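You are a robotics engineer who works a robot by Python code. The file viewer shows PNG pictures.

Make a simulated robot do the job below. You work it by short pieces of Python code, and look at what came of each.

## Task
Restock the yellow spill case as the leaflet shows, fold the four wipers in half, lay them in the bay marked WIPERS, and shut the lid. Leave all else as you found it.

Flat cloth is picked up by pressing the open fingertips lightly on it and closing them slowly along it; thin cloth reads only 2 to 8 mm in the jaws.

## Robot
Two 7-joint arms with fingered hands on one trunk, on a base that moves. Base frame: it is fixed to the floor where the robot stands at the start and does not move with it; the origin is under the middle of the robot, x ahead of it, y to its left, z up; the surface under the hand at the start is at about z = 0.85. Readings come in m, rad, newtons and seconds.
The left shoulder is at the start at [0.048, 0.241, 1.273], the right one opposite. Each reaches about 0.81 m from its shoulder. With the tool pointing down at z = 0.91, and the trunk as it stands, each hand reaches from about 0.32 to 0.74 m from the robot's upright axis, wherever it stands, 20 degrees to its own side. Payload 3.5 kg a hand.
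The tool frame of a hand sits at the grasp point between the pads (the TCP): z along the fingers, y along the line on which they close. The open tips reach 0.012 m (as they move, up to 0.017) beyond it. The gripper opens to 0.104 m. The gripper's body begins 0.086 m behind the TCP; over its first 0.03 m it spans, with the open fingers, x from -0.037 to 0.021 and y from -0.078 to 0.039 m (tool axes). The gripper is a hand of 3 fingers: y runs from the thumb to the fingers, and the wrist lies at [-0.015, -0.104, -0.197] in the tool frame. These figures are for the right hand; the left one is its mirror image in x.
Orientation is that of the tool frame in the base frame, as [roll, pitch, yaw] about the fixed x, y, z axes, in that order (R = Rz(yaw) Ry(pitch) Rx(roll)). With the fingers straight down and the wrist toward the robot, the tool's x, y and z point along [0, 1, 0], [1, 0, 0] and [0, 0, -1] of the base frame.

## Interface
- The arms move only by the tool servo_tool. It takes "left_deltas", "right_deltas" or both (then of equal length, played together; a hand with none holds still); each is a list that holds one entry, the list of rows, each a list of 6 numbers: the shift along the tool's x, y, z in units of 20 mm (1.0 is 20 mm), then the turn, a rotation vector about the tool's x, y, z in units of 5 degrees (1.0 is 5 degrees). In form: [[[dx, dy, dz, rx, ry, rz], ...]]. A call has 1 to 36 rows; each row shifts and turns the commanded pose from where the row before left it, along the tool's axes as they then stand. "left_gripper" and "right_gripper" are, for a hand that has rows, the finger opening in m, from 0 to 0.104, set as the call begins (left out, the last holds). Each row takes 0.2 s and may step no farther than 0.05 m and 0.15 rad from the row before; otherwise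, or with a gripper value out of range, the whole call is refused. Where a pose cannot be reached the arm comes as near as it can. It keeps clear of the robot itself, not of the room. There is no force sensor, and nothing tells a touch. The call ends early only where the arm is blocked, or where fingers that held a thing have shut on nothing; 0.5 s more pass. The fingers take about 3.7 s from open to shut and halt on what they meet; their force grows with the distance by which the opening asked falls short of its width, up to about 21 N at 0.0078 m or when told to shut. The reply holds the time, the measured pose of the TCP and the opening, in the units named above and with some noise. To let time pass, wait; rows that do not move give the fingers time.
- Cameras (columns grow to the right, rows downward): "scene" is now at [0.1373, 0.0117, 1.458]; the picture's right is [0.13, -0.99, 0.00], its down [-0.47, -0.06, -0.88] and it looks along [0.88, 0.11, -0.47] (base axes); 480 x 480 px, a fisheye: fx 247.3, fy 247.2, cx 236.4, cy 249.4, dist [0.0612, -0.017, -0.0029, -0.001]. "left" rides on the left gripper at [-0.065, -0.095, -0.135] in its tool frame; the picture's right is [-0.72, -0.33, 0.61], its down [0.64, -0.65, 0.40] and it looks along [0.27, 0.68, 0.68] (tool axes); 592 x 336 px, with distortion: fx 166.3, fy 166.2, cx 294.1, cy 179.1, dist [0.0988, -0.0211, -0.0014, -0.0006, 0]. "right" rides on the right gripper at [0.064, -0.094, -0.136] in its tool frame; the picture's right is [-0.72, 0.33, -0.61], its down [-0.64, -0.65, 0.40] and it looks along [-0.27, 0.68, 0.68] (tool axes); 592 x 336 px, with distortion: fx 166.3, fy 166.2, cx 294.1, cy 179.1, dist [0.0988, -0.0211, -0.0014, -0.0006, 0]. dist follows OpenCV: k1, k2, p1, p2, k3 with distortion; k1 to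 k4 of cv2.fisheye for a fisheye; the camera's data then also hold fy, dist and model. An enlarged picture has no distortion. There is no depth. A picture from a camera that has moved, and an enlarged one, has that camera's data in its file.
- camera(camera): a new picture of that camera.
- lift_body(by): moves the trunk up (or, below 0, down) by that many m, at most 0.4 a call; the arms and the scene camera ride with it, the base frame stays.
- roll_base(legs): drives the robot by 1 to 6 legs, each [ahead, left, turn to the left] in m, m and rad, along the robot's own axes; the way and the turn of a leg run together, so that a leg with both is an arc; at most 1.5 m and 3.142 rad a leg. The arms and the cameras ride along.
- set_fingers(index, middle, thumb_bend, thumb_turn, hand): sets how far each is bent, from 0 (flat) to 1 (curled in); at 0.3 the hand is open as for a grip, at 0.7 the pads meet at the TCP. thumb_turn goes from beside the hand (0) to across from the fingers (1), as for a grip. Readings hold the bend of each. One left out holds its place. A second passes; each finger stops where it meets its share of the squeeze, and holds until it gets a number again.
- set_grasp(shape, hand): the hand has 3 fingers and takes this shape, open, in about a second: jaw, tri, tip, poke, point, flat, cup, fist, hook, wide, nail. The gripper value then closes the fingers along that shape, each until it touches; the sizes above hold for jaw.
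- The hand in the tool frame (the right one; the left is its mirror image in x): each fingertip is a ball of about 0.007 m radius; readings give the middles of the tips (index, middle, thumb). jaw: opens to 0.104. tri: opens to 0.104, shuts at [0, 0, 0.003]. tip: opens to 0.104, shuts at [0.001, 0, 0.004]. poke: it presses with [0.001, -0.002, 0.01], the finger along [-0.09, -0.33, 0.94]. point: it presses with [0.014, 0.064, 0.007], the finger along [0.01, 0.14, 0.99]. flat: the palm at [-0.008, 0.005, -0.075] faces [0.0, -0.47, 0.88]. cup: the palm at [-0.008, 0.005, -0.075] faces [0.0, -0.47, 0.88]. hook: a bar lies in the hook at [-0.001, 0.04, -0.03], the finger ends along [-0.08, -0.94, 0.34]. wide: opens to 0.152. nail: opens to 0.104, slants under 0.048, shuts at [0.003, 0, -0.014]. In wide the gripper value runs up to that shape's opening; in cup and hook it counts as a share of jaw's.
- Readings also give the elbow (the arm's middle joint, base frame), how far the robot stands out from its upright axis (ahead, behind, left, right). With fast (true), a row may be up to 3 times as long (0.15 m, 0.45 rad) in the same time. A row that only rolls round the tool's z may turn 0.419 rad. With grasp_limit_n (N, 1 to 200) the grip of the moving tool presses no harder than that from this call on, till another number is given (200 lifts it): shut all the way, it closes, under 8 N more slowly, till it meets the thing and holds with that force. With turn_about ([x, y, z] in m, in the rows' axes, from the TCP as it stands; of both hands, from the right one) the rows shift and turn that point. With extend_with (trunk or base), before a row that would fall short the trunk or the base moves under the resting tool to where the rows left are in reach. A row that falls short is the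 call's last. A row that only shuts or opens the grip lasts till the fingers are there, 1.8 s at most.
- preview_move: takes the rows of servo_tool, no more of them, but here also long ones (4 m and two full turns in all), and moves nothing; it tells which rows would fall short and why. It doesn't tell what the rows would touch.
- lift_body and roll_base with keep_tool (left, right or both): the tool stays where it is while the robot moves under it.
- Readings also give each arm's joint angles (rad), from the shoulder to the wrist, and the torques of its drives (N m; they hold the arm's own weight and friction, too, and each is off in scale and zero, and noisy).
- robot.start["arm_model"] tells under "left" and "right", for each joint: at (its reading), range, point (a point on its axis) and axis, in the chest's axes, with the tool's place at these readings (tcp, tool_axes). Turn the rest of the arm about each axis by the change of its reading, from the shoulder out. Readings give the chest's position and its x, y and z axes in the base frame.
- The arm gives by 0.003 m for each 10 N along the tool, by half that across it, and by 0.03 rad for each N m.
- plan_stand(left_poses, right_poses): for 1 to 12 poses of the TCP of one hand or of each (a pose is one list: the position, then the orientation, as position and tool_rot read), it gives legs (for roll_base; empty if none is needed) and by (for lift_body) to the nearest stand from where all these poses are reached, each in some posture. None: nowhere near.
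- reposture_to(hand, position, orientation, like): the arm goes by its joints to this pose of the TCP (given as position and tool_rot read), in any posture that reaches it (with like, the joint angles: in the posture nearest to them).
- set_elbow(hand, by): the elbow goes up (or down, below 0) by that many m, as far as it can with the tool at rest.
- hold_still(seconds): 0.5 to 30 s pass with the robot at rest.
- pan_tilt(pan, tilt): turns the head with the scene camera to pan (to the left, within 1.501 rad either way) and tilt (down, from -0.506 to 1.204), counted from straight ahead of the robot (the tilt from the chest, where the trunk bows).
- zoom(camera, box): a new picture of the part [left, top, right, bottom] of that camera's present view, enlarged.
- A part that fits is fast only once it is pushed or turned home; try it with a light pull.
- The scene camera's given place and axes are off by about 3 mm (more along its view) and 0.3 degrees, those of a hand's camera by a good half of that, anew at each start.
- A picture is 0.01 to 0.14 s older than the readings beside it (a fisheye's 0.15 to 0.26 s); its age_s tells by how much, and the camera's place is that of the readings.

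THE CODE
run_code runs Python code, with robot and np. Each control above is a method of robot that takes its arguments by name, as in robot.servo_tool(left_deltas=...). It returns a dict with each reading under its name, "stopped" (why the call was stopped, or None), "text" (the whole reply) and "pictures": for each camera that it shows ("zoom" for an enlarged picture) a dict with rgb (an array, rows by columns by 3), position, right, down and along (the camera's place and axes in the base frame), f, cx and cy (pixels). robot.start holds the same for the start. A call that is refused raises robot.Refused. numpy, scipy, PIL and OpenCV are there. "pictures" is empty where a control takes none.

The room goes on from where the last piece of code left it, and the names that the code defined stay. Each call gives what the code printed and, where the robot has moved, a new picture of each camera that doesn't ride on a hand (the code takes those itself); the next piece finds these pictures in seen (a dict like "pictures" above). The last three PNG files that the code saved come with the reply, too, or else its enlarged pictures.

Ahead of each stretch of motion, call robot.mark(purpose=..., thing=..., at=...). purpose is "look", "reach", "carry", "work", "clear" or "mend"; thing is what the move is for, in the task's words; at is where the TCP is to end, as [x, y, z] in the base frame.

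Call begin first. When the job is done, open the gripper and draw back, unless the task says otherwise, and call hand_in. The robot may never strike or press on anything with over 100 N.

Request:
begin()

```text
The code runs in /workdir/runs/start0.
t: 0.0
left_position: [0.4339, 0.2238, 1.2101]
left_tool_rot: [3.141, 0.002, 1.571]
left_opening: 0.1037
left_shape: jaw
left_bend: [0.3, 0.3, 0.3, 0.97]
left_fingertips: [[-0.0065, 0.0581, 0.0029], [0.0113, 0.0592, 0.0043], [-0.0002, -0.059, 0.002]]
left_joint angles: [1.721, 0.991, -1.131, 2.215, 1.293, -1.705, 1.136]
left_joint torques: [10.09, -1.27, 4.08, -0.55, -0.39, 0.3, -0.02]
left_elbow: [0.234, 0.479, 1.298]
right_position: [0.4528, -0.2062, 1.1847]
right_tool_rot: [3.14, 0.002, 1.574]
right_opening: 0.1037
right_shape: jaw
right_bend: [0.3, 0.3, 0.3, 0.97]
right_fingertips: [[0.006, 0.0585, 0.0035], [-0.0115, 0.0584, 0.004], [0.0, -0.0596, 0.0022]]
right_joint angles: [1.613, 0.913, -1.115, 2.182, -1.963, 1.703, -1.998]
right_joint torques: [7.06, -0.6, 5.02, -0.78, -0.35, -0.15, 0.17]
right_elbow: [0.254, -0.463, 1.278]
trunk travel left (down, up): [-0.368, 0.386]
robot x, y, heading: [-0.0014, 0.0045, -0.002]
stands out: [0.53, 0.24, 0.55, 0.53]
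chest position: [0.0285, 0.0, 1.2743]
chest axes: [[0.9969, 0.0, -0.0792], [0.0, 1.0, 0.0], [0.0792, 0.0, 0.9969]]
head pan, tilt: [0.129, 0.489]
at 0 s; pictures: scene
```

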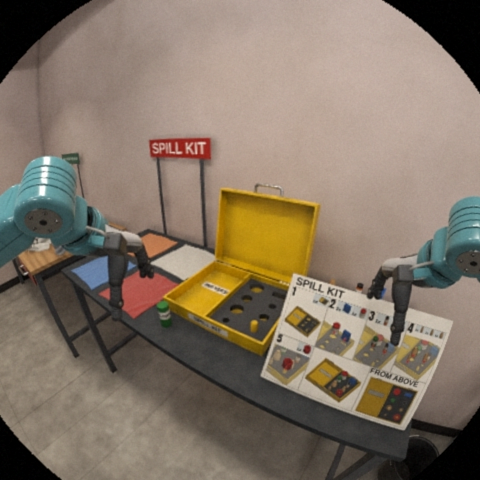

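```python
from PIL import Image
print(robot.start.keys())
r=robot.zoom(camera="scene", box=[255,255,465,465])
z=r['pictures']['zoom']
print({k:(v if k!='rgb' else v.shape) for k,v in z.items()})
Image.fromarray(z['rgb']).save('a.png')
r=robot.zoom(camera="scene", box=[145,175,335,365])
Image.fromarray(r['pictures']['zoom']['rgb']).save('b.png')
r=robot.zoom(camera="scene", box=[50,190,230,370])
Image.fromarray(r['pictures']['zoom']['rgb']).save('c.png')
```

```text
dict_keys(['stopped', 'text', 't', 'left_position', 'left_tool_rot', 'left_opening', 'left_shape', 'left_bend', 'left_fingertips', 'left_joint angles', 'left_joint torques', 'left_elbow', 'right_position', 'right_tool_rot', 'right_opening', 'right_shape', 'right_bend', 'right_fingertips', 'right_joint angles', 'right_joint torques', 'right_elbow', 'trunk travel left (down, up)', 'robot x, y, heading', 'stands out', 'chest position', 'chest axes', 'head pan, tilt', 'pictures', 'arm_model'])
{'position': array([0.1373, 0.0117, 1.458 ]), 'right': array([ 0.1281, -0.9918,  0.    ]), 'down': array([-0.4657, -0.0601, -0.8829]), 'along': array([ 0.8756,  0.1131, -0.4696]), 'f': 226.2, 'cx': -5.4, 'cy': -5.4, 'age_s': 0.214, 'rgb': (480, 480, 3)}
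at 0 s; pictures: a.png, b.png, c.png
```

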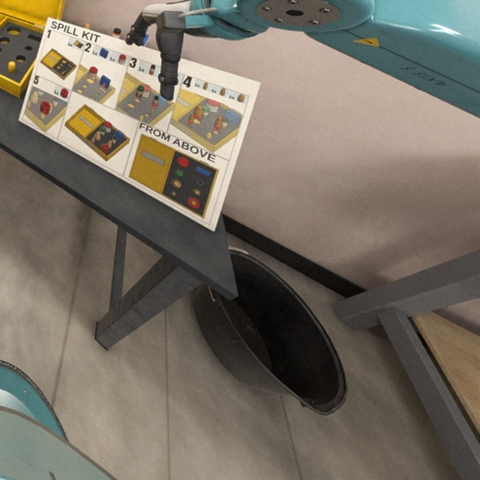

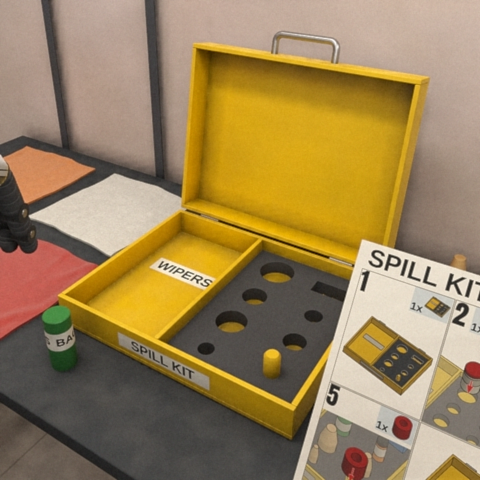

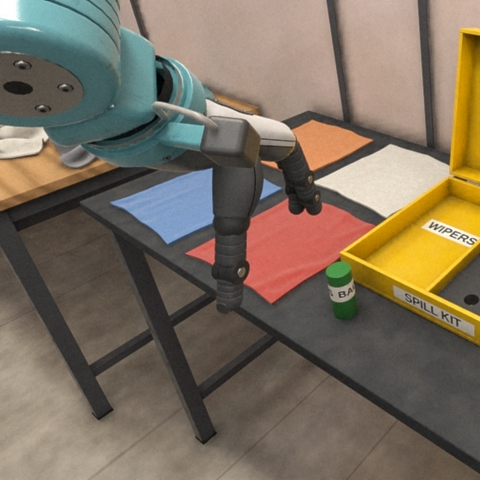

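```python
def zm(cam,box,name=None,up=2):
    z=robot.zoom(camera=cam, box=box)['pictures']['zoom']
    if name:
        im=Image.fromarray(z['rgb']); im=im.resize((im.width*up,im.height*up),Image.LANCZOS); im.save(name)
    return z
z=zm('scene',[270,265,360,355],'a.png');print(z['f'],z['cx'],z['cy'])
z=zm('scene',[345,290,425,370],'b.png');print(z['f'],z['cx'],z['cy'])
z=zm('scene',[265,330,355,420],'c.png');print(z['f'],z['cx'],z['cy'])
```

```text
1108.7 -151.6 -65.5
889.4 -416.3 -124.6
901.2 -86.4 -304.2
at 0 s; pictures: a.png, b.png, c.png
```

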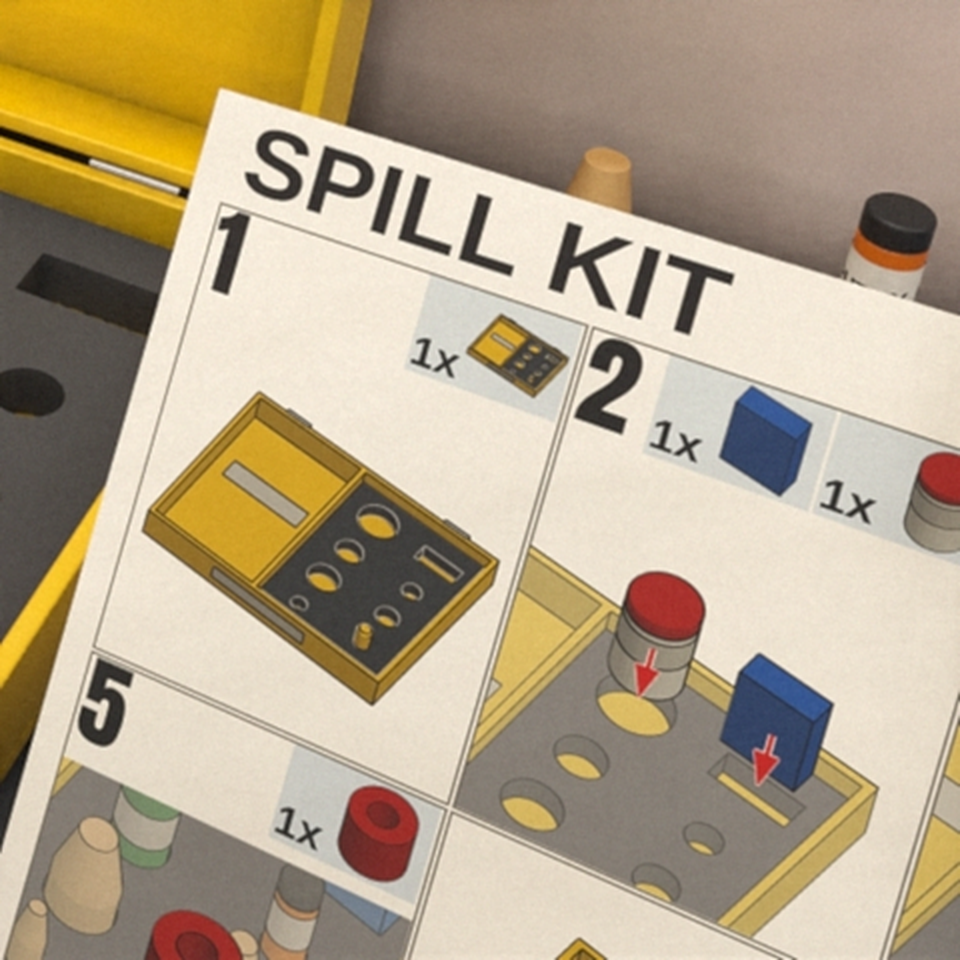

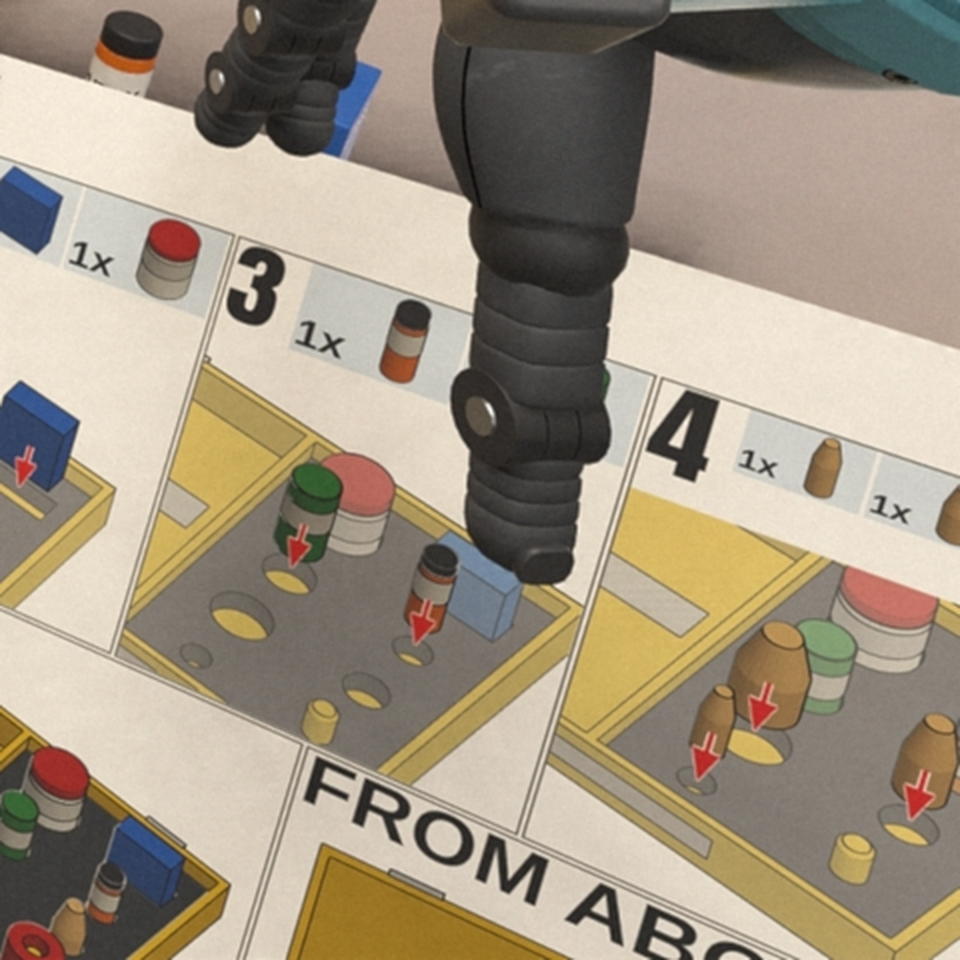

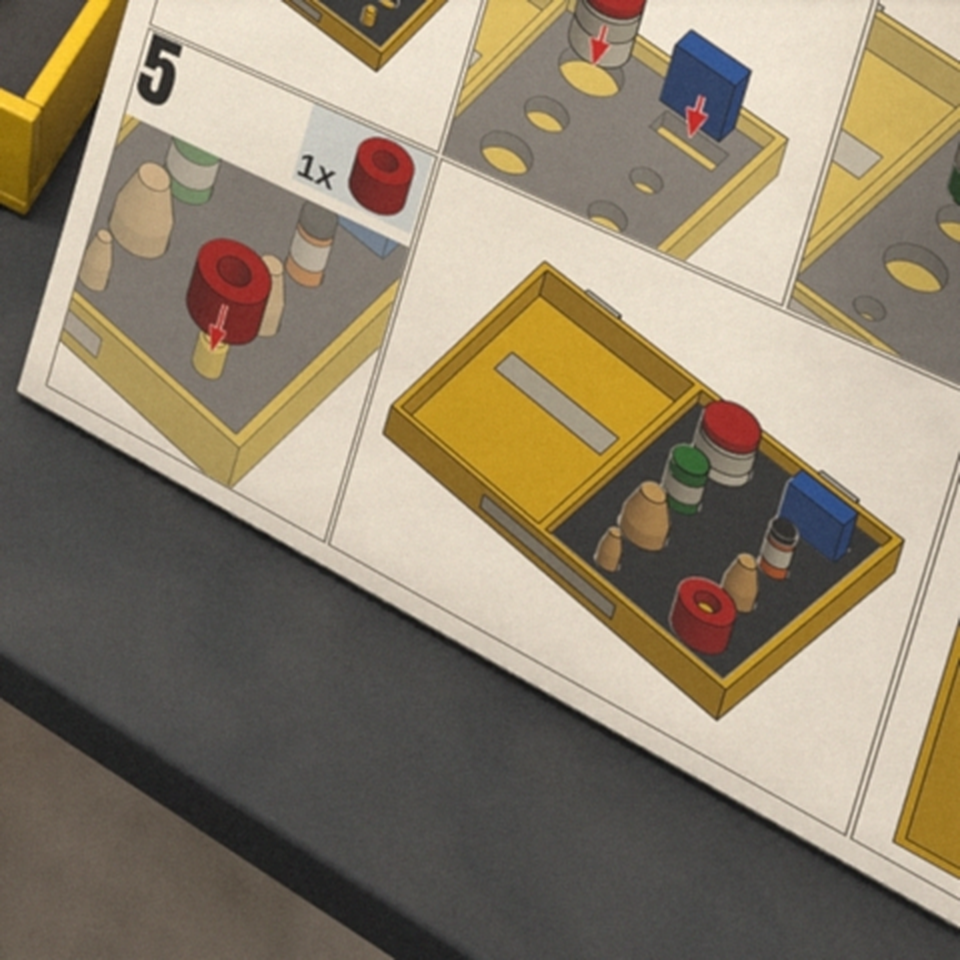

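```python
z=zm('scene',[350,310,455,425],'a.png');print(z['f'],z['cx'],z['cy'])
def cam(c,name=None,up=2):
    p=robot.camera(camera=c)['pictures'][c]
    if name:
        im=Image.fromarray(p['rgb']); im=im.resize((im.width*up,im.height*up),Image.LANCZOS); im.save(name)
    return p
pr=cam('right','b.png'); pl=cam('left','c.png')
print({k:(v if k!='rgb' else v.shape) for k,v in pr.items()})
print({k:(v if k!='rgb' else v.shape) for k,v in robot.start['pictures']['scene'].items()})
print(robot.start['arm_model'])
```

```text
484.2 -241.0 -114.0
{'position': array([ 0.359 , -0.1421,  1.3203]), 'right': array([ 0.3283, -0.717 ,  0.615 ]), 'down': array([-0.6497, -0.6441, -0.4039]), 'along': array([ 0.6856, -0.2669, -0.6773]), 'f': 166.3, 'cx': 294.1, 'cy': 179.1, 'fy': 166.2, 'dist': array([ 0.0988, -0.0211, -0.0014, -0.0006,  0.    ]), 'model': 'radial', 'age_s': 0.1, 'rgb': (336, 592, 3)}
{'position': array([0.1373, 0.0117, 1.458 ]), 'right': array([ 0.1281, -0.9918,  0.    ]), 'down': array([-0.4657, -0.0601, -0.8829]), 'along': array([ 0.8756,  0.1131, -0.4696]), 'f': 247.3, 'cx': 236.4, 'cy': 249.4, 'fy': 247.2, 'dist': array([ 0.0612, -0.017 , -0.0029, -0.001 ]), 'model': 'fisheye', 'age_s': 0.214, 'rgb': (480, 480, 3)}
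{'left': {'at': [1.72072, 0.99082, -1.1308, 2.2143, 1.29381, -1.70588, 1.13638], 'range': [[-1.15192, 2.96706], [-0.40143, 2.56563], [-2.56563, 2.56563], [0.03491, 2.51327], [-2.86234, 2.86234], [-2.00713, 2.00713], [-3.00197, 3.00197]], 'point': [[0.02, 0.1735, 0.0], [0.02, 0.2405, 0.0], [0.069, 0.3162, 0.0074], [0.2031, 0.4786, 0.04], [0.2472, 0.4092, 0.0848], [0.2894, 0.2391, 0.1564], [0.3258, 0.2391, 0.1152]], 'axis': [[0.0, -1.0, 0.0], [-0.1493, 0.0, 0.9888], [-0.5418, -0.8365, -0.0818], [0.4874, -0.2334, -0.8414], [-0.2228, 0.8985, -0.3782], [-0.6789, -0.4214, -0.6013], [-0.6633, 0.0006, 0.7484]], 'slides': [False, False, False, False, False, False, False], 'tcp': [0.4091, 0.2238, -0.0319], 'tool_axes': [[-0.0001, 1.0, -0.0009], [0.9969, 0.0001, 0.0793], [0.0793, -0.0009, -0.9968]]}, 'right': {'at': [1.61251, 0.91263, -1.11509, 2.18166, -1.96332, 1.70379, -1.99788], 'range': [[-1.15192, 2.96706], [-0.40143, 2.56563], [-2.56563, 2.56563], [0.03491, 2.51327], [-2.86234, 2.86234], [-2.00713, 2.00713], [-3.00197, 3.00197]], 'point': [[0.02, -0.1735, 0.0], [0.02, -0.2405, 0.0], [0.0753, -0.3121, 0.0023], [0.2242, -0.4633, 0.0212], [0.2692, -0.3924, 0.0625], [0.31, -0.2213, 0.1325], [0.3466, -0.2213, 0.0914]], 'axis': [[0.0, -1.0, 0.0], [0.0417, 0.0, -0.9991], [0.6112, -0.7911, 0.0255], [-0.3853, -0.2692, 0.8826], [0.2158, 0.9037, 0.3698], [-0.6816, 0.4106, -0.6056], [0.6644, 0.0006, -0.7474]], 'slides': [False, False, False, False, False, False, False], 'tcp': [0.43, -0.2062, -0.0557], 'tool_axes': [[-0.0033, 1.0, -0.0022], [0.9967, 0.0034, 0.0808], [0.0808, -0.0019, -0.9967]]}}
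at 0 s; pictures: a.png, b.png, c.png
```

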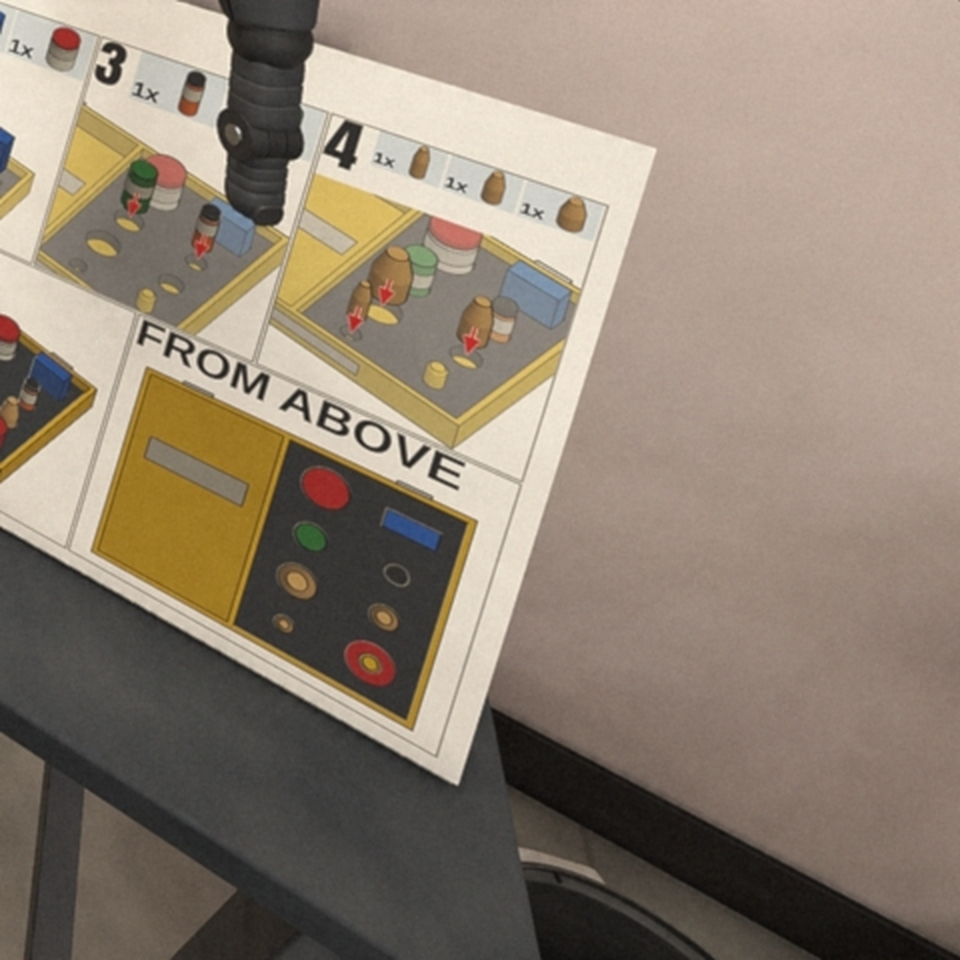

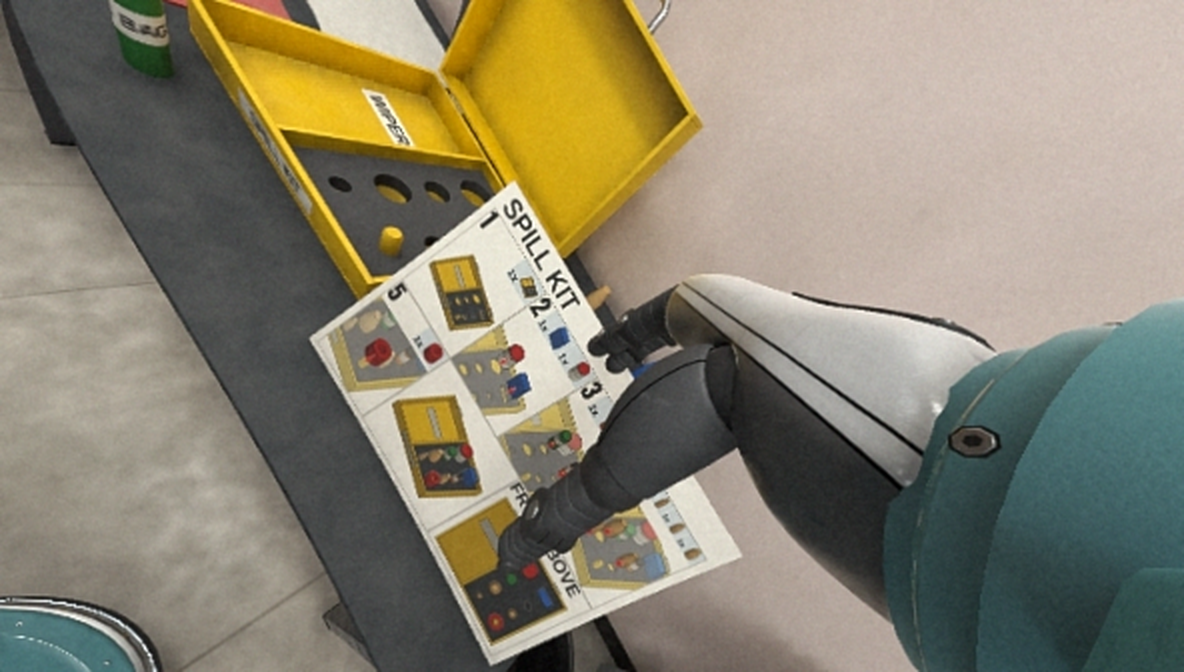

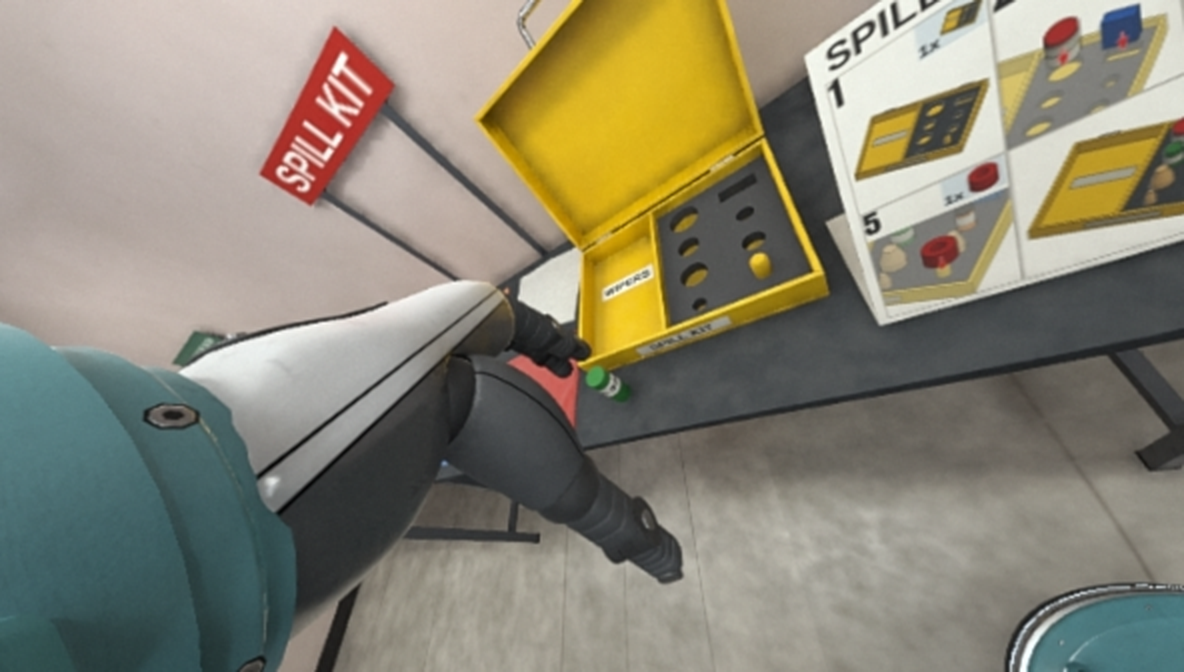

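```python
import cv2
from scipy.spatial.transform import Rotation as Rot
np.set_printoptions(precision=4,suppress=True,linewidth=150)
def camR(p): return np.stack([p['right'],p['down'],p['along']],1)
def proj(p,X):
    X=np.asarray(X,float); sh=X.shape[:-1]; X=X.reshape(-1,3)
    c=(X-p['position'])@camR(p)
    f=p['f']; fy=p.get('fy',f); m=p.get('model')
    if m=='fisheye':
        r=np.hypot(c[:,0],c[:,1])+1e-12; th=np.arctan2(r,c[:,2]); k=p['dist']
        td=th*(1+k[0]*th**2+k[1]*th**4+k[2]*th**6+k[3]*th**8)
        x=c[:,0]/r*td; y=c[:,1]/r*td
        x[th>1.4]=1e3
    else:
        zc=np.where(c[:,2]>1e-3,c[:,2],1e-3)
        x=c[:,0]/zc; y=c[:,1]/zc
        if m=='radial':
            k1,k2,p1,p2,k3=p['dist']; r2=x*x+y*y
            bad=r2>3.9
            s=1+k1*r2+k2*r2**2+k3*r2**3
            x,y=x*s+2*p1*x*y+p2*(r2+2*x*x), y*s+p1*(r2+2*y*y)+2*p2*x*y
            x[bad]=1e3
    return np.stack([f*x+p['cx'],fy*y+p['cy']],-1).reshape(*sh,2)
def ray(p,u,v):
    f=p['f']; fy=p.get('fy',f); m=p.get('model')
    x=(u-p['cx'])/f; y=(v-p['cy'])/fy
    if m=='fisheye':
        td=np.hypot(x,y)+1e-12; k=p['dist']; th=td
        for i in range(30): th=td/(1+k[0]*th**2+k[1]*th**4+k[2]*th**6+k[3]*th**8)
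        d=np.array([x/td*np.sin(th),y/td*np.sin(th),np.cos(th)])
    elif m=='radial':
        k1,k2,p1,p2,k3=p['dist']; x0,y0=x,y
        for i in range(50):
            r2=x*x+y*y; s=1+k1*r2+k2*r2**2+k3*r2**3
            x,y=(x0-2*p1*x*y-p2*(r2+2*x*x))/s,(y0-p1*(r2+2*y*y)-2*p2*x*y)/s
        d=np.array([x,y,1.])
    else: d=np.array([x,y,1.])
    d=camR(p)@d
    return d/np.linalg.norm(d)
def onz(p,u,v,z):
    d=ray(p,u,v); return p['position']+d*(z-p['position'][2])/d[2]
def tri(*obs):
    A=np.zeros((3,3));b=np.zeros(3);rs=[]
    for p,u,v in obs:
        d=ray(p,u,v); M=np.eye(3)-np.outer(d,d); A+=M; b+=M@p['position']; rs.append((M,p['position']))
    X=np.linalg.solve(A,b)
    return X,[round(float(np.linalg.norm(M@(X-o))),4) for M,o in rs]
def ortho(p,z,xr,yr,res=0.001,grid=0.05,name=None):
    xs=np.arange(xr[1],xr[0],-res); ys=np.arange(yr[1],yr[0],-res)
    X,Y=np.meshgrid(xs,ys,indexing='ij')
    uv=proj(p,np.stack([X,Y,np.full_like(X,z)],-1)).astype(np.float32)
    im=cv2.remap(p['rgb'],uv[...,0],uv[...,1],cv2.INTER_CUBIC).copy()
    if grid:
        ov=im.copy()
        for x in np.arange(np.ceil(xr[0]/grid)*grid,xr[1],grid):
            r=int(round((xr[1]-x)/res)); cv2.line(ov,(0,r),(im.shape[1],r),(0,255,255),1); cv2.putText(im,'%.2f'%x,(2,r-2),0,0.4,(0,255,0),1);cv2.putText(ov,'%.2f'%x,(2,r-2),0,0.4,(0,255,0),1)
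        for y in np.arange(np.ceil(yr[0]/grid)*grid,yr[1],grid):
            c=int(round((yr[1]-y)/res)); cv2.line(ov,(c,0),(c,im.shape[0]),(0,255,255),1); cv2.putText(im,'%.2f'%y,(c+2,12),0,0.4,(0,255,0),1);cv2.putText(ov,'%.2f'%y,(c+2,12),0,0.4,(0,255,0),1)
        im=cv2.addWeighted(im,0.7,ov,0.3,0)
    if name: Image.fromarray(im).save(name)
    return im
S0=robot.start['pictures']['scene']
ortho(S0,0.85,(0.2,1.5),(-0.7,1.1),res=0.0015,grid=0.1,name='a.png')
# corner of case front-left top, etc
zc=zm('scene',[155,235,305,365],'b.png'); print(zc['f'],zc['cx'],zc['cy'],zc['rgb'].shape)
```

```text
721.7 261.5 75.7 (480, 480, 3)
at 0 s; pictures: a.png, b.png
```

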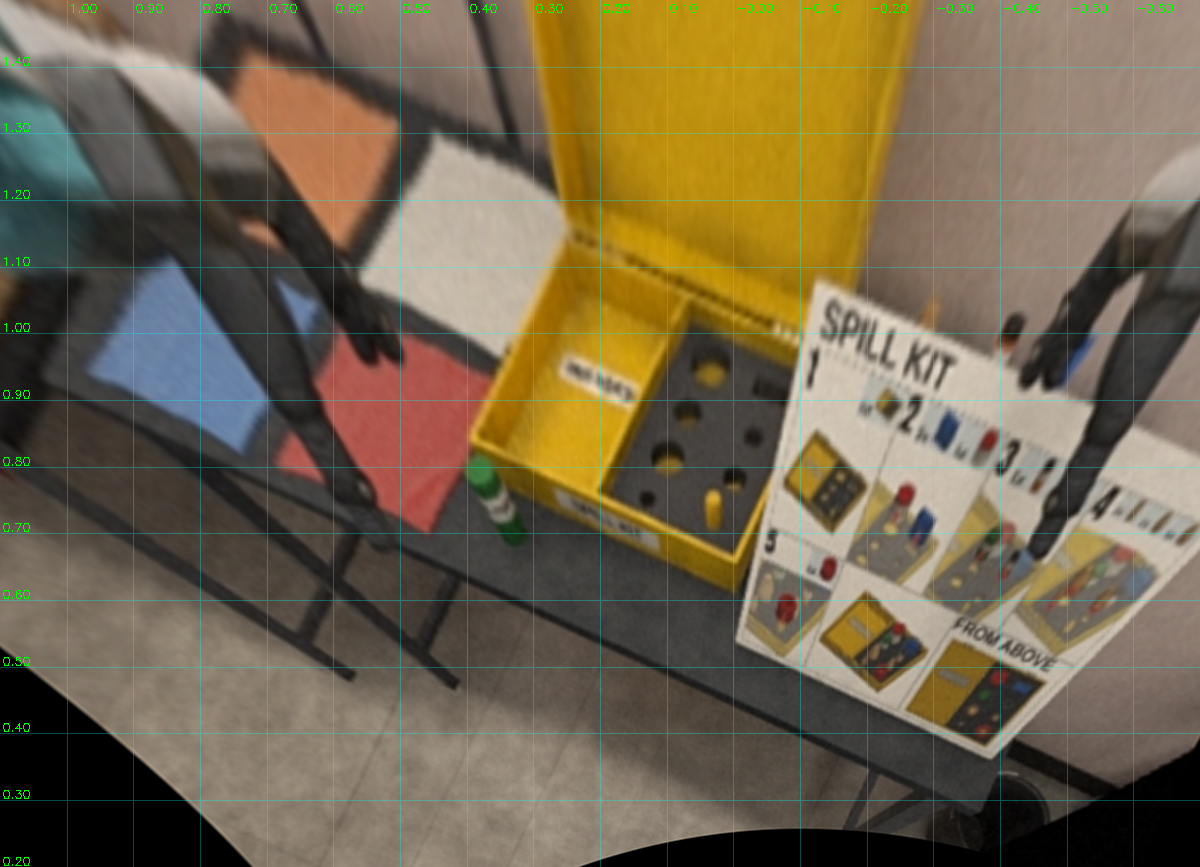

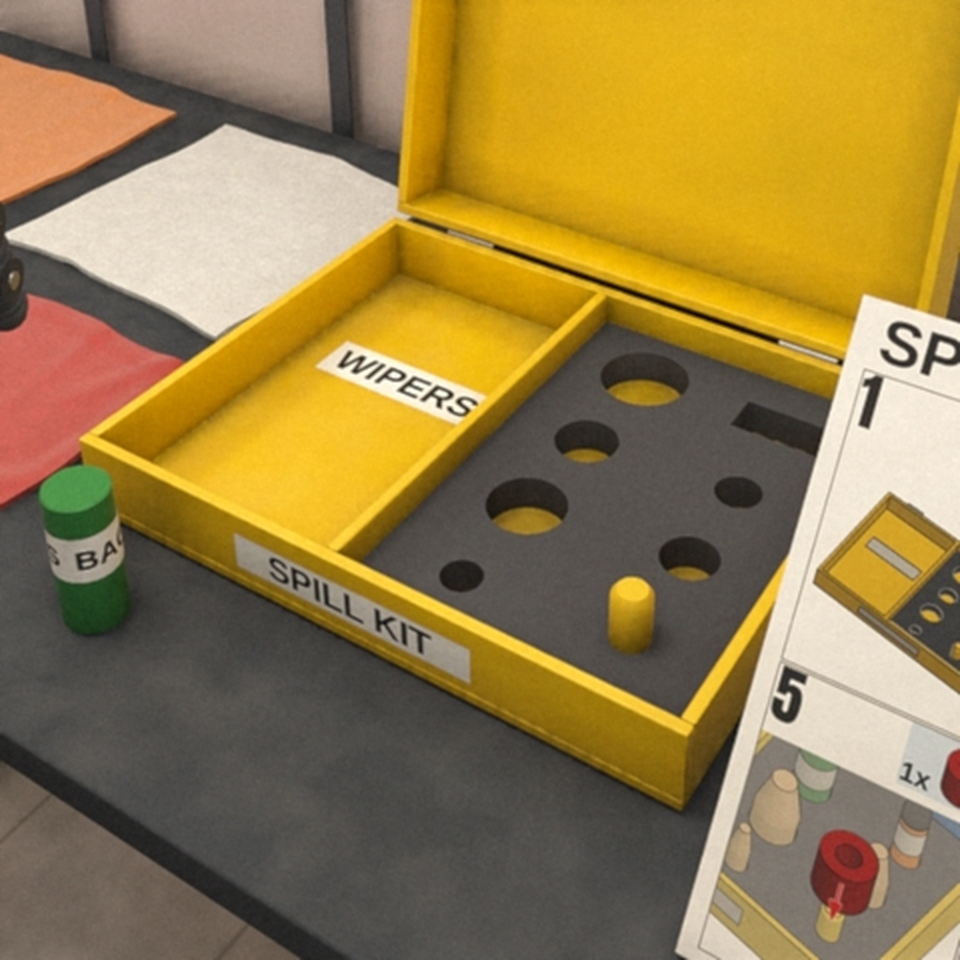

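```python
zl=zm('left',[280,55,425,200],'a.png'); print(zl['f'],zl['cx'],zl['cy'],zl['rgb'].shape)
zr=zm('right',[50,0,290,170],'b.png'); print(zr['f'],zr['cx'],zr['cy'],zr['rgb'].shape)
zr2=zm('right',[260,110,350,200],'c.png'); print(zr2['f'],zr2['cx'],zr2['cy'],zr2['rgb'].shape)
```

```text
399.3 162.9 284.3 (335, 592, 3)
352.4 532.7 351.1 (335, 592, 3)
626.4 255.8 255.8 (335, 592, 3)
at 0 s; pictures: a.png, b.png, c.png
```

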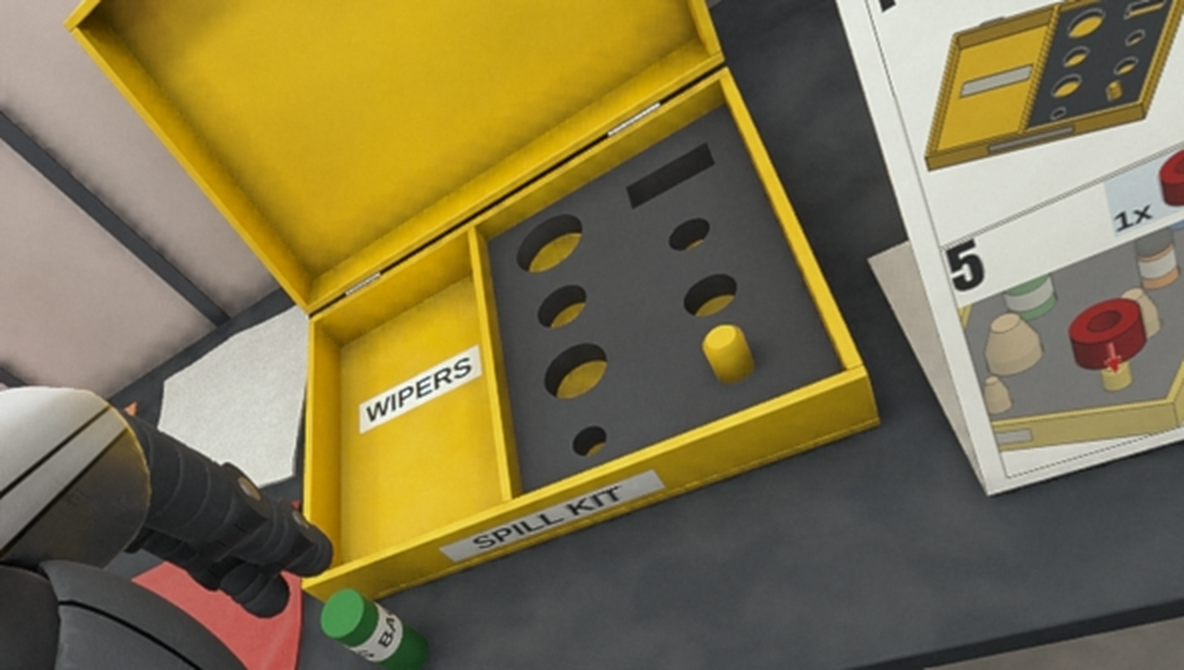

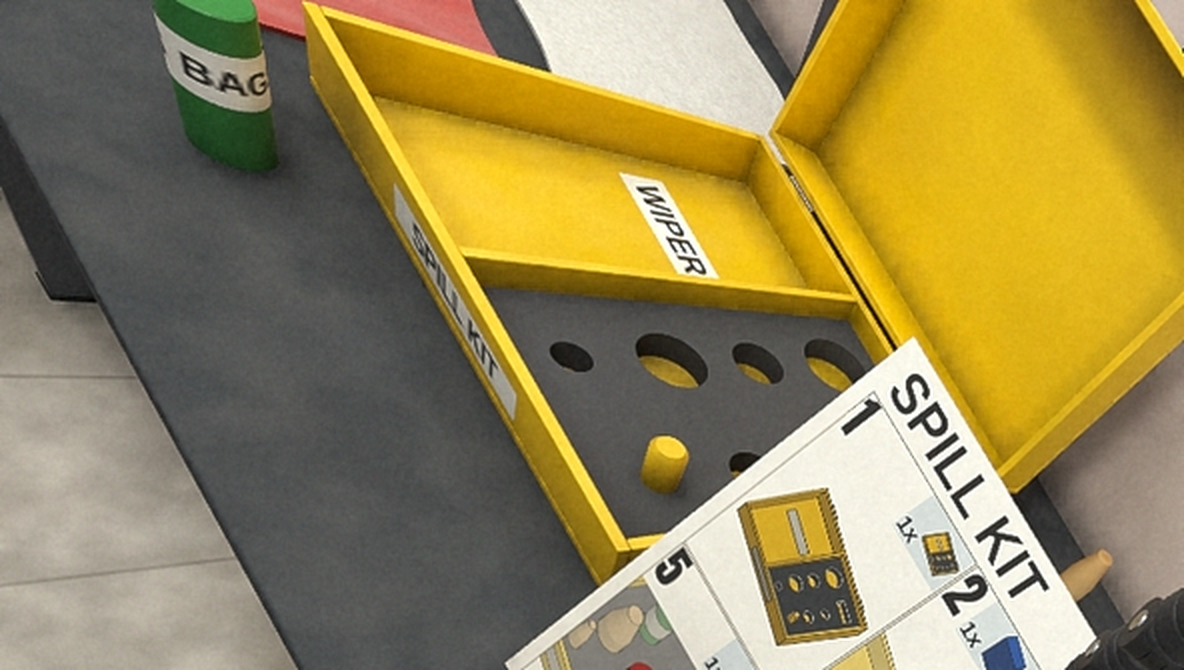

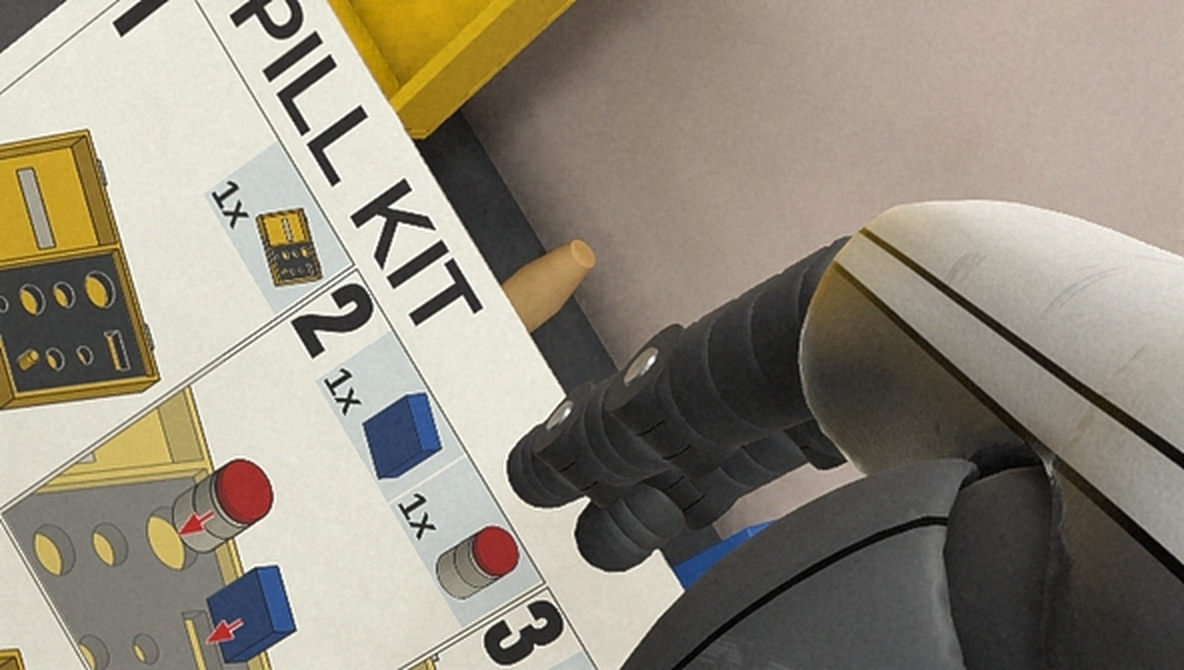

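```python
def o(p,u,v,up=2): return (p,(u+.5)/up-.5,(v+.5)/up-.5)
pts={
'FR top':tri(o(zc,691,727),o(zl,863,366),o(zr,617,551)),
'FR bot':tri(o(zc,683,809),o(zl,880,424),o(zr,600,582)),
'FL top':tri(o(zc,80,439),o(zl,303,588),o(zr,304,3)),
'BL top':tri(o(zc,396,219),o(zl,309,317),o(zr,765,137)),
'BR top':tri(o(zl,727,68),o(zl,727,68,)) if 0 else None,
'peg top':tri(o(zc,631,587),o(zl,723,337),o(zr,669,447)),
'small hole':tri(o(zc,461,575),o(zl,589,441),o(zr,571,356)),
'big hole':tri(o(zc,527,506),o(zl,576,371),o(zr,672,360)),
'green hole':tri(o(zc,586,441),o(zl,562,306),o(zr,757,362)),
'leaf TL':tri(o(zc,863,295),o(zr,914,338),o(pl,805,56)),
'leaf BL':tri(o(zc,677,953),o(zl,988,496),o(pr,309,338)),
'green top':tri(o(zc,75,488),o(zl,343,612)),
'lid TR':tri((S0,319.5,202),o(pr,702,125)),
'lid TL':tri((S0,221.5,187),o(pl,477,119)),
'leaf TR':tri((S0,453,320),o(pr,742,556)),
'leaf BR':tri((S0,403,430),o(pr,491,665)),
}
for k,v in pts.items(): print(k,v)
z=zm('scene',[270,265,360,355]);print('plug',tri(o(z,607,160),o(zr2,583,254)))
```

```text
FR top (array([ 0.6151, -0.0059,  0.9084]), [0.0047, 0.0029, 0.0023])
FR bot (array([ 0.6115, -0.0028,  0.8608]), [0.008, 0.0014, 0.0092])
FL top (array([0.7852, 0.3623, 0.9029]), [0.0055, 0.0017, 0.0045])
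BL top (array([1.0616, 0.2265, 0.9084]), [0.0091, 0.0034, 0.0057])
BR top None
peg top (array([0.6894, 0.0258, 0.9194]), [0.005, 0.0016, 0.0048])
small hole (array([0.7245, 0.1209, 0.8831]), [0.0058, 0.0016, 0.005])
big hole (array([0.784 , 0.0918, 0.8839]), [0.0064, 0.0014, 0.0056])
green hole (array([0.8451, 0.0629, 0.886 ]), [0.0068, 0.0015, 0.0055])
leaf TL (array([ 0.675 , -0.0676,  1.1155]), [0.0051, 0.0044, 0.0008])
leaf BL (array([ 0.5426, -0.0046,  0.8513]), [0.0055, 0.0019, 0.0057])
green top (array([0.71  , 0.3292, 0.9296]), [0.0032, 0.0032])
lid TR (array([ 0.9921, -0.1768,  1.2121]), [0.0015, 0.0015])
lid TL (array([1.11  , 0.1978, 1.218 ]), [0.0012, 0.0012])
leaf TR (array([ 0.518 , -0.4702,  1.0982]), [0.0024, 0.0024])
leaf BR (array([ 0.3728, -0.4037,  0.8199]), [0.0008, 0.0008])
plug (array([ 0.9197, -0.2595,  0.938 ]), [0.0067, 0.0067])
at 0 s; pictures: 015_zoom.png
```

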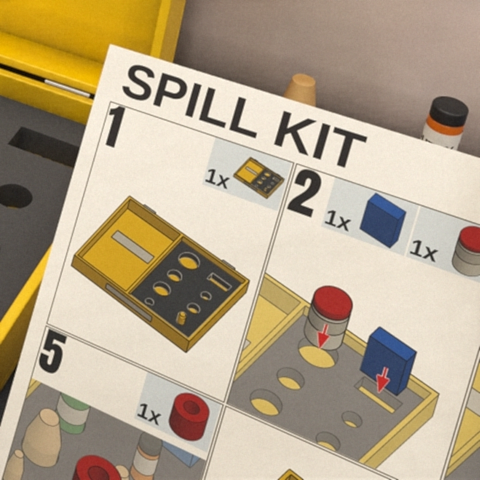

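```python
TH=np.radians(-24.8)
V=np.array([np.cos(TH),np.sin(TH),0]);U=np.array([-np.sin(TH),np.cos(TH),0]);Z=np.array([0,0,1.])
def T(X): X=np.asarray(X); return np.array([X@V,X@U,X[2]])
def W(v,u,z): return v*V+u*U+z*Z
for z in (0.15,0.25,0.35,0.45):
    print(z,[onz(*o(pl,u,v),z)[:2] for u,v in [(1008,665),(1040,610),(1130,585)]],[onz(*o(pr,u,v),z)[:2] for u,v in [(160,665),(125,615),(20,598)]])
for n,(u,v) in dict(legL1=(113,371),legL0=(77,356),).items(): print(n,T(onz(S0,u,v,0)))
print('legR',T(onz(*o(pl,1150,465),0)))
print('table corners',T(onz(S0,62,270,.85)),T(onz(S0,150,229,.85)),T(onz(S0,405,459,.85)))
print(robot.plan_stand(right_poses=[list(W(0.94,0.15,0.92))+[np.pi,0,np.pi/2+TH], list(W(0.6,0.3,0.92))+[np.pi,0,np.pi/2+TH],list(W(0.94,-0.1,0.92))+[np.pi,0,np.pi/2+TH]]))
```

```text
0.15 [array([0.1772, 0.1477]), array([0.2251, 0.0369]), array([ 0.2103, -0.0975])] [array([ 0.2002, -0.1232]), array([ 0.2393, -0.0185]), array([0.2088, 0.1158])]
0.25 [array([0.1908, 0.1487]), array([0.2346, 0.0472]), array([ 0.221, -0.076])] [array([ 0.2137, -0.1248]), array([ 0.2495, -0.0291]), array([0.2216, 0.0938])]
0.35 [array([0.2043, 0.1497]), array([0.2441, 0.0574]), array([ 0.2318, -0.0545])] [array([ 0.2273, -0.1264]), array([ 0.2597, -0.0396]), array([0.2344, 0.0718])]
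0.45 [array([0.2178, 0.1507]), array([0.2537, 0.0677]), array([ 0.2426, -0.033 ])] [array([ 0.2409, -0.1281]), array([ 0.27  , -0.0502]), array([0.2473, 0.0497])]
legL1 [0.4352 1.2922 0.    ]
legL0 [0.3147 1.6352 0.    ]
legR [ 0.4489 -0.1649  0.    ]
table corners [0.4151 1.3195 0.85  ] [1.0279 1.2995 0.85  ] [ 0.4094 -0.2181  0.85  ]
{'stopped': None, 'text': 'legs: [[0.3, 0.0, 0.0]]\nby: -0.1', 'legs': [[0.3, 0.0, 0.0]], 'by': -0.1, 'pictures': {}}
at 0 s; pictures: scene
```

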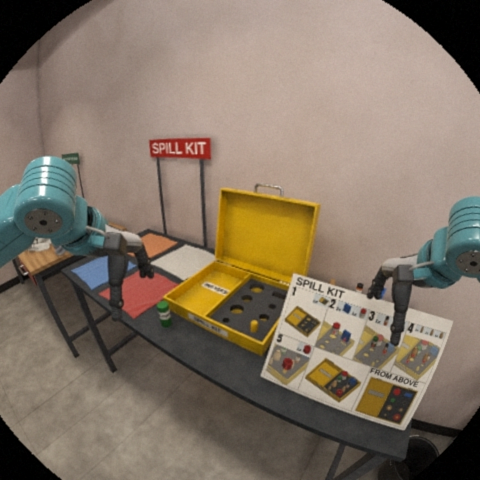

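```python
def show(r,keys=('t','stopped','robot x, y, heading','chest position','chest axes','left_position','left_tool_rot','left_opening','right_position','right_tool_rot','right_opening','right_elbow','left_elbow','stands out','head pan, tilt','trunk travel left (down, up)')):
    for k in keys: print(k,r.get(k))
LAST=robot.start
def drive_legs(v,u,head=TH,st=None):
    x,y,h=(st or LAST)['robot x, y, heading']
    d=W(v,u,0)[:2]-np.array([x,y]); dh=head-h
    # arc: way along the robot's own axes while turning
    if abs(dh)>1e-4:
        A=np.array([[np.sin(dh),-(1-np.cos(dh))],[1-np.cos(dh),np.sin(dh)]])/dh
    else: A=np.eye(2)
    Rm=np.array([[np.cos(h),-np.sin(h)],[np.sin(h),np.cos(h)]])
    a=np.linalg.solve(Rm@A,d)
    return [[float(a[0]),float(a[1]),float(dh)]]
robot.mark(purpose="look",thing="spill case parts behind the leaflet",at=list(map(float,W(0.58,0.1,1.33))))
r=robot.lift_body(by=0.15); LAST=r; show(r)
legs=drive_legs(0.13,0.30); print(legs)
r=robot.roll_base(legs=legs); LAST=r; show(r)
print(T(list(r['robot x, y, heading'][:2])+[0]))
```

```text
t 2.4
stopped None
robot x, y, heading [-0.0014, 0.0045, -0.002]
chest position [0.0068, -0.0, 1.4241]
chest axes [[0.9998, 0.0, -0.0183], [0.0, 1.0, 0.0], [0.0183, 0.0, 0.9998]]
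left_position [0.4343, 0.2244, 1.3589]
left_tool_rot [3.141, 0.002, 1.571]
left_opening 0.1037
right_position [0.4533, -0.2063, 1.3336]
right_tool_rot [3.14, 0.002, 1.574]
right_opening 0.1037
right_elbow [0.24, -0.455, 1.422]
left_elbow [0.24, 0.454, 1.399]
stands out [0.53, 0.24, 0.53, 0.53]
head pan, tilt [0.129, 0.489]
trunk travel left (down, up) [-0.518, 0.236]
[[0.1949649895227369, 0.26321637682869375, -0.4308416544945937]]
t 4.7
stopped None
robot x, y, heading [0.2517, 0.2143, -0.423]
chest position [0.2526, 0.2145, 1.4242]
chest axes [[0.91, -0.4142, -0.0172], [0.4143, 0.9101, 0.0011], [0.0152, -0.0081, 0.9999]]
left_position [0.7343, 0.2409, 1.3605]
left_tool_rot [3.14, 0.0, 1.143]
left_opening 0.1037
right_position [0.5734, -0.1581, 1.3349]
right_tool_rot [3.14, 0.002, 1.147]
right_opening 0.1037
right_elbow [0.2779, -0.296, 1.423]
left_elbow [0.656, 0.531, 1.4]
stands out [0.53, 0.24, 0.53, 0.53]
head pan, tilt [0.129, 0.489]
trunk travel left (down, up) [-0.518, 0.236]
[0.1386 0.3001 0.    ]
at 5 s; pictures: scene
```

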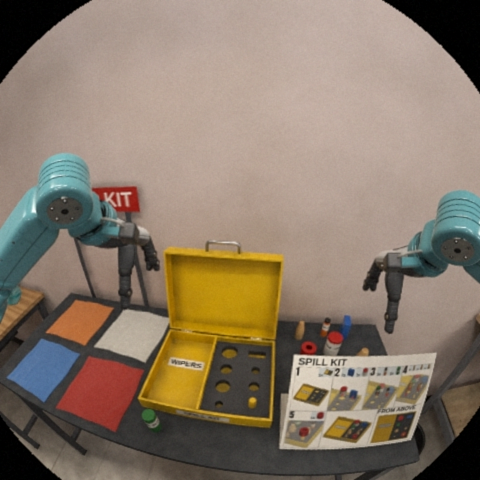

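```python
S1=seen['scene']
robot.mark(purpose="look",thing="spill case and its parts",at=list(map(float,LAST['right_position'])))
r=robot.pan_tilt(pan=0.0,tilt=0.95); LAST=r
S2=cam('scene')
print(S2['position'],T(S2['position']))
def zat(camn,P,X,half,name=None,up=2):
    u,v=proj(P,X); 
    w=half if camn=='scene' else half*592/336
    return zm(camn,[float(u-w),float(v-half),float(u+w),float(v+half)],name,up)
zp2=zat('scene',S2,W(0.88,0.02,0.88),50,'a.png')
pr2=cam('right','b.png'); pl2=cam('left','c.png')
```

```text
[0.3319 0.1808 1.5702] [0.2255 0.3033 1.5702]
at 6 s; pictures: scene, a.png, b.png, c.png
```

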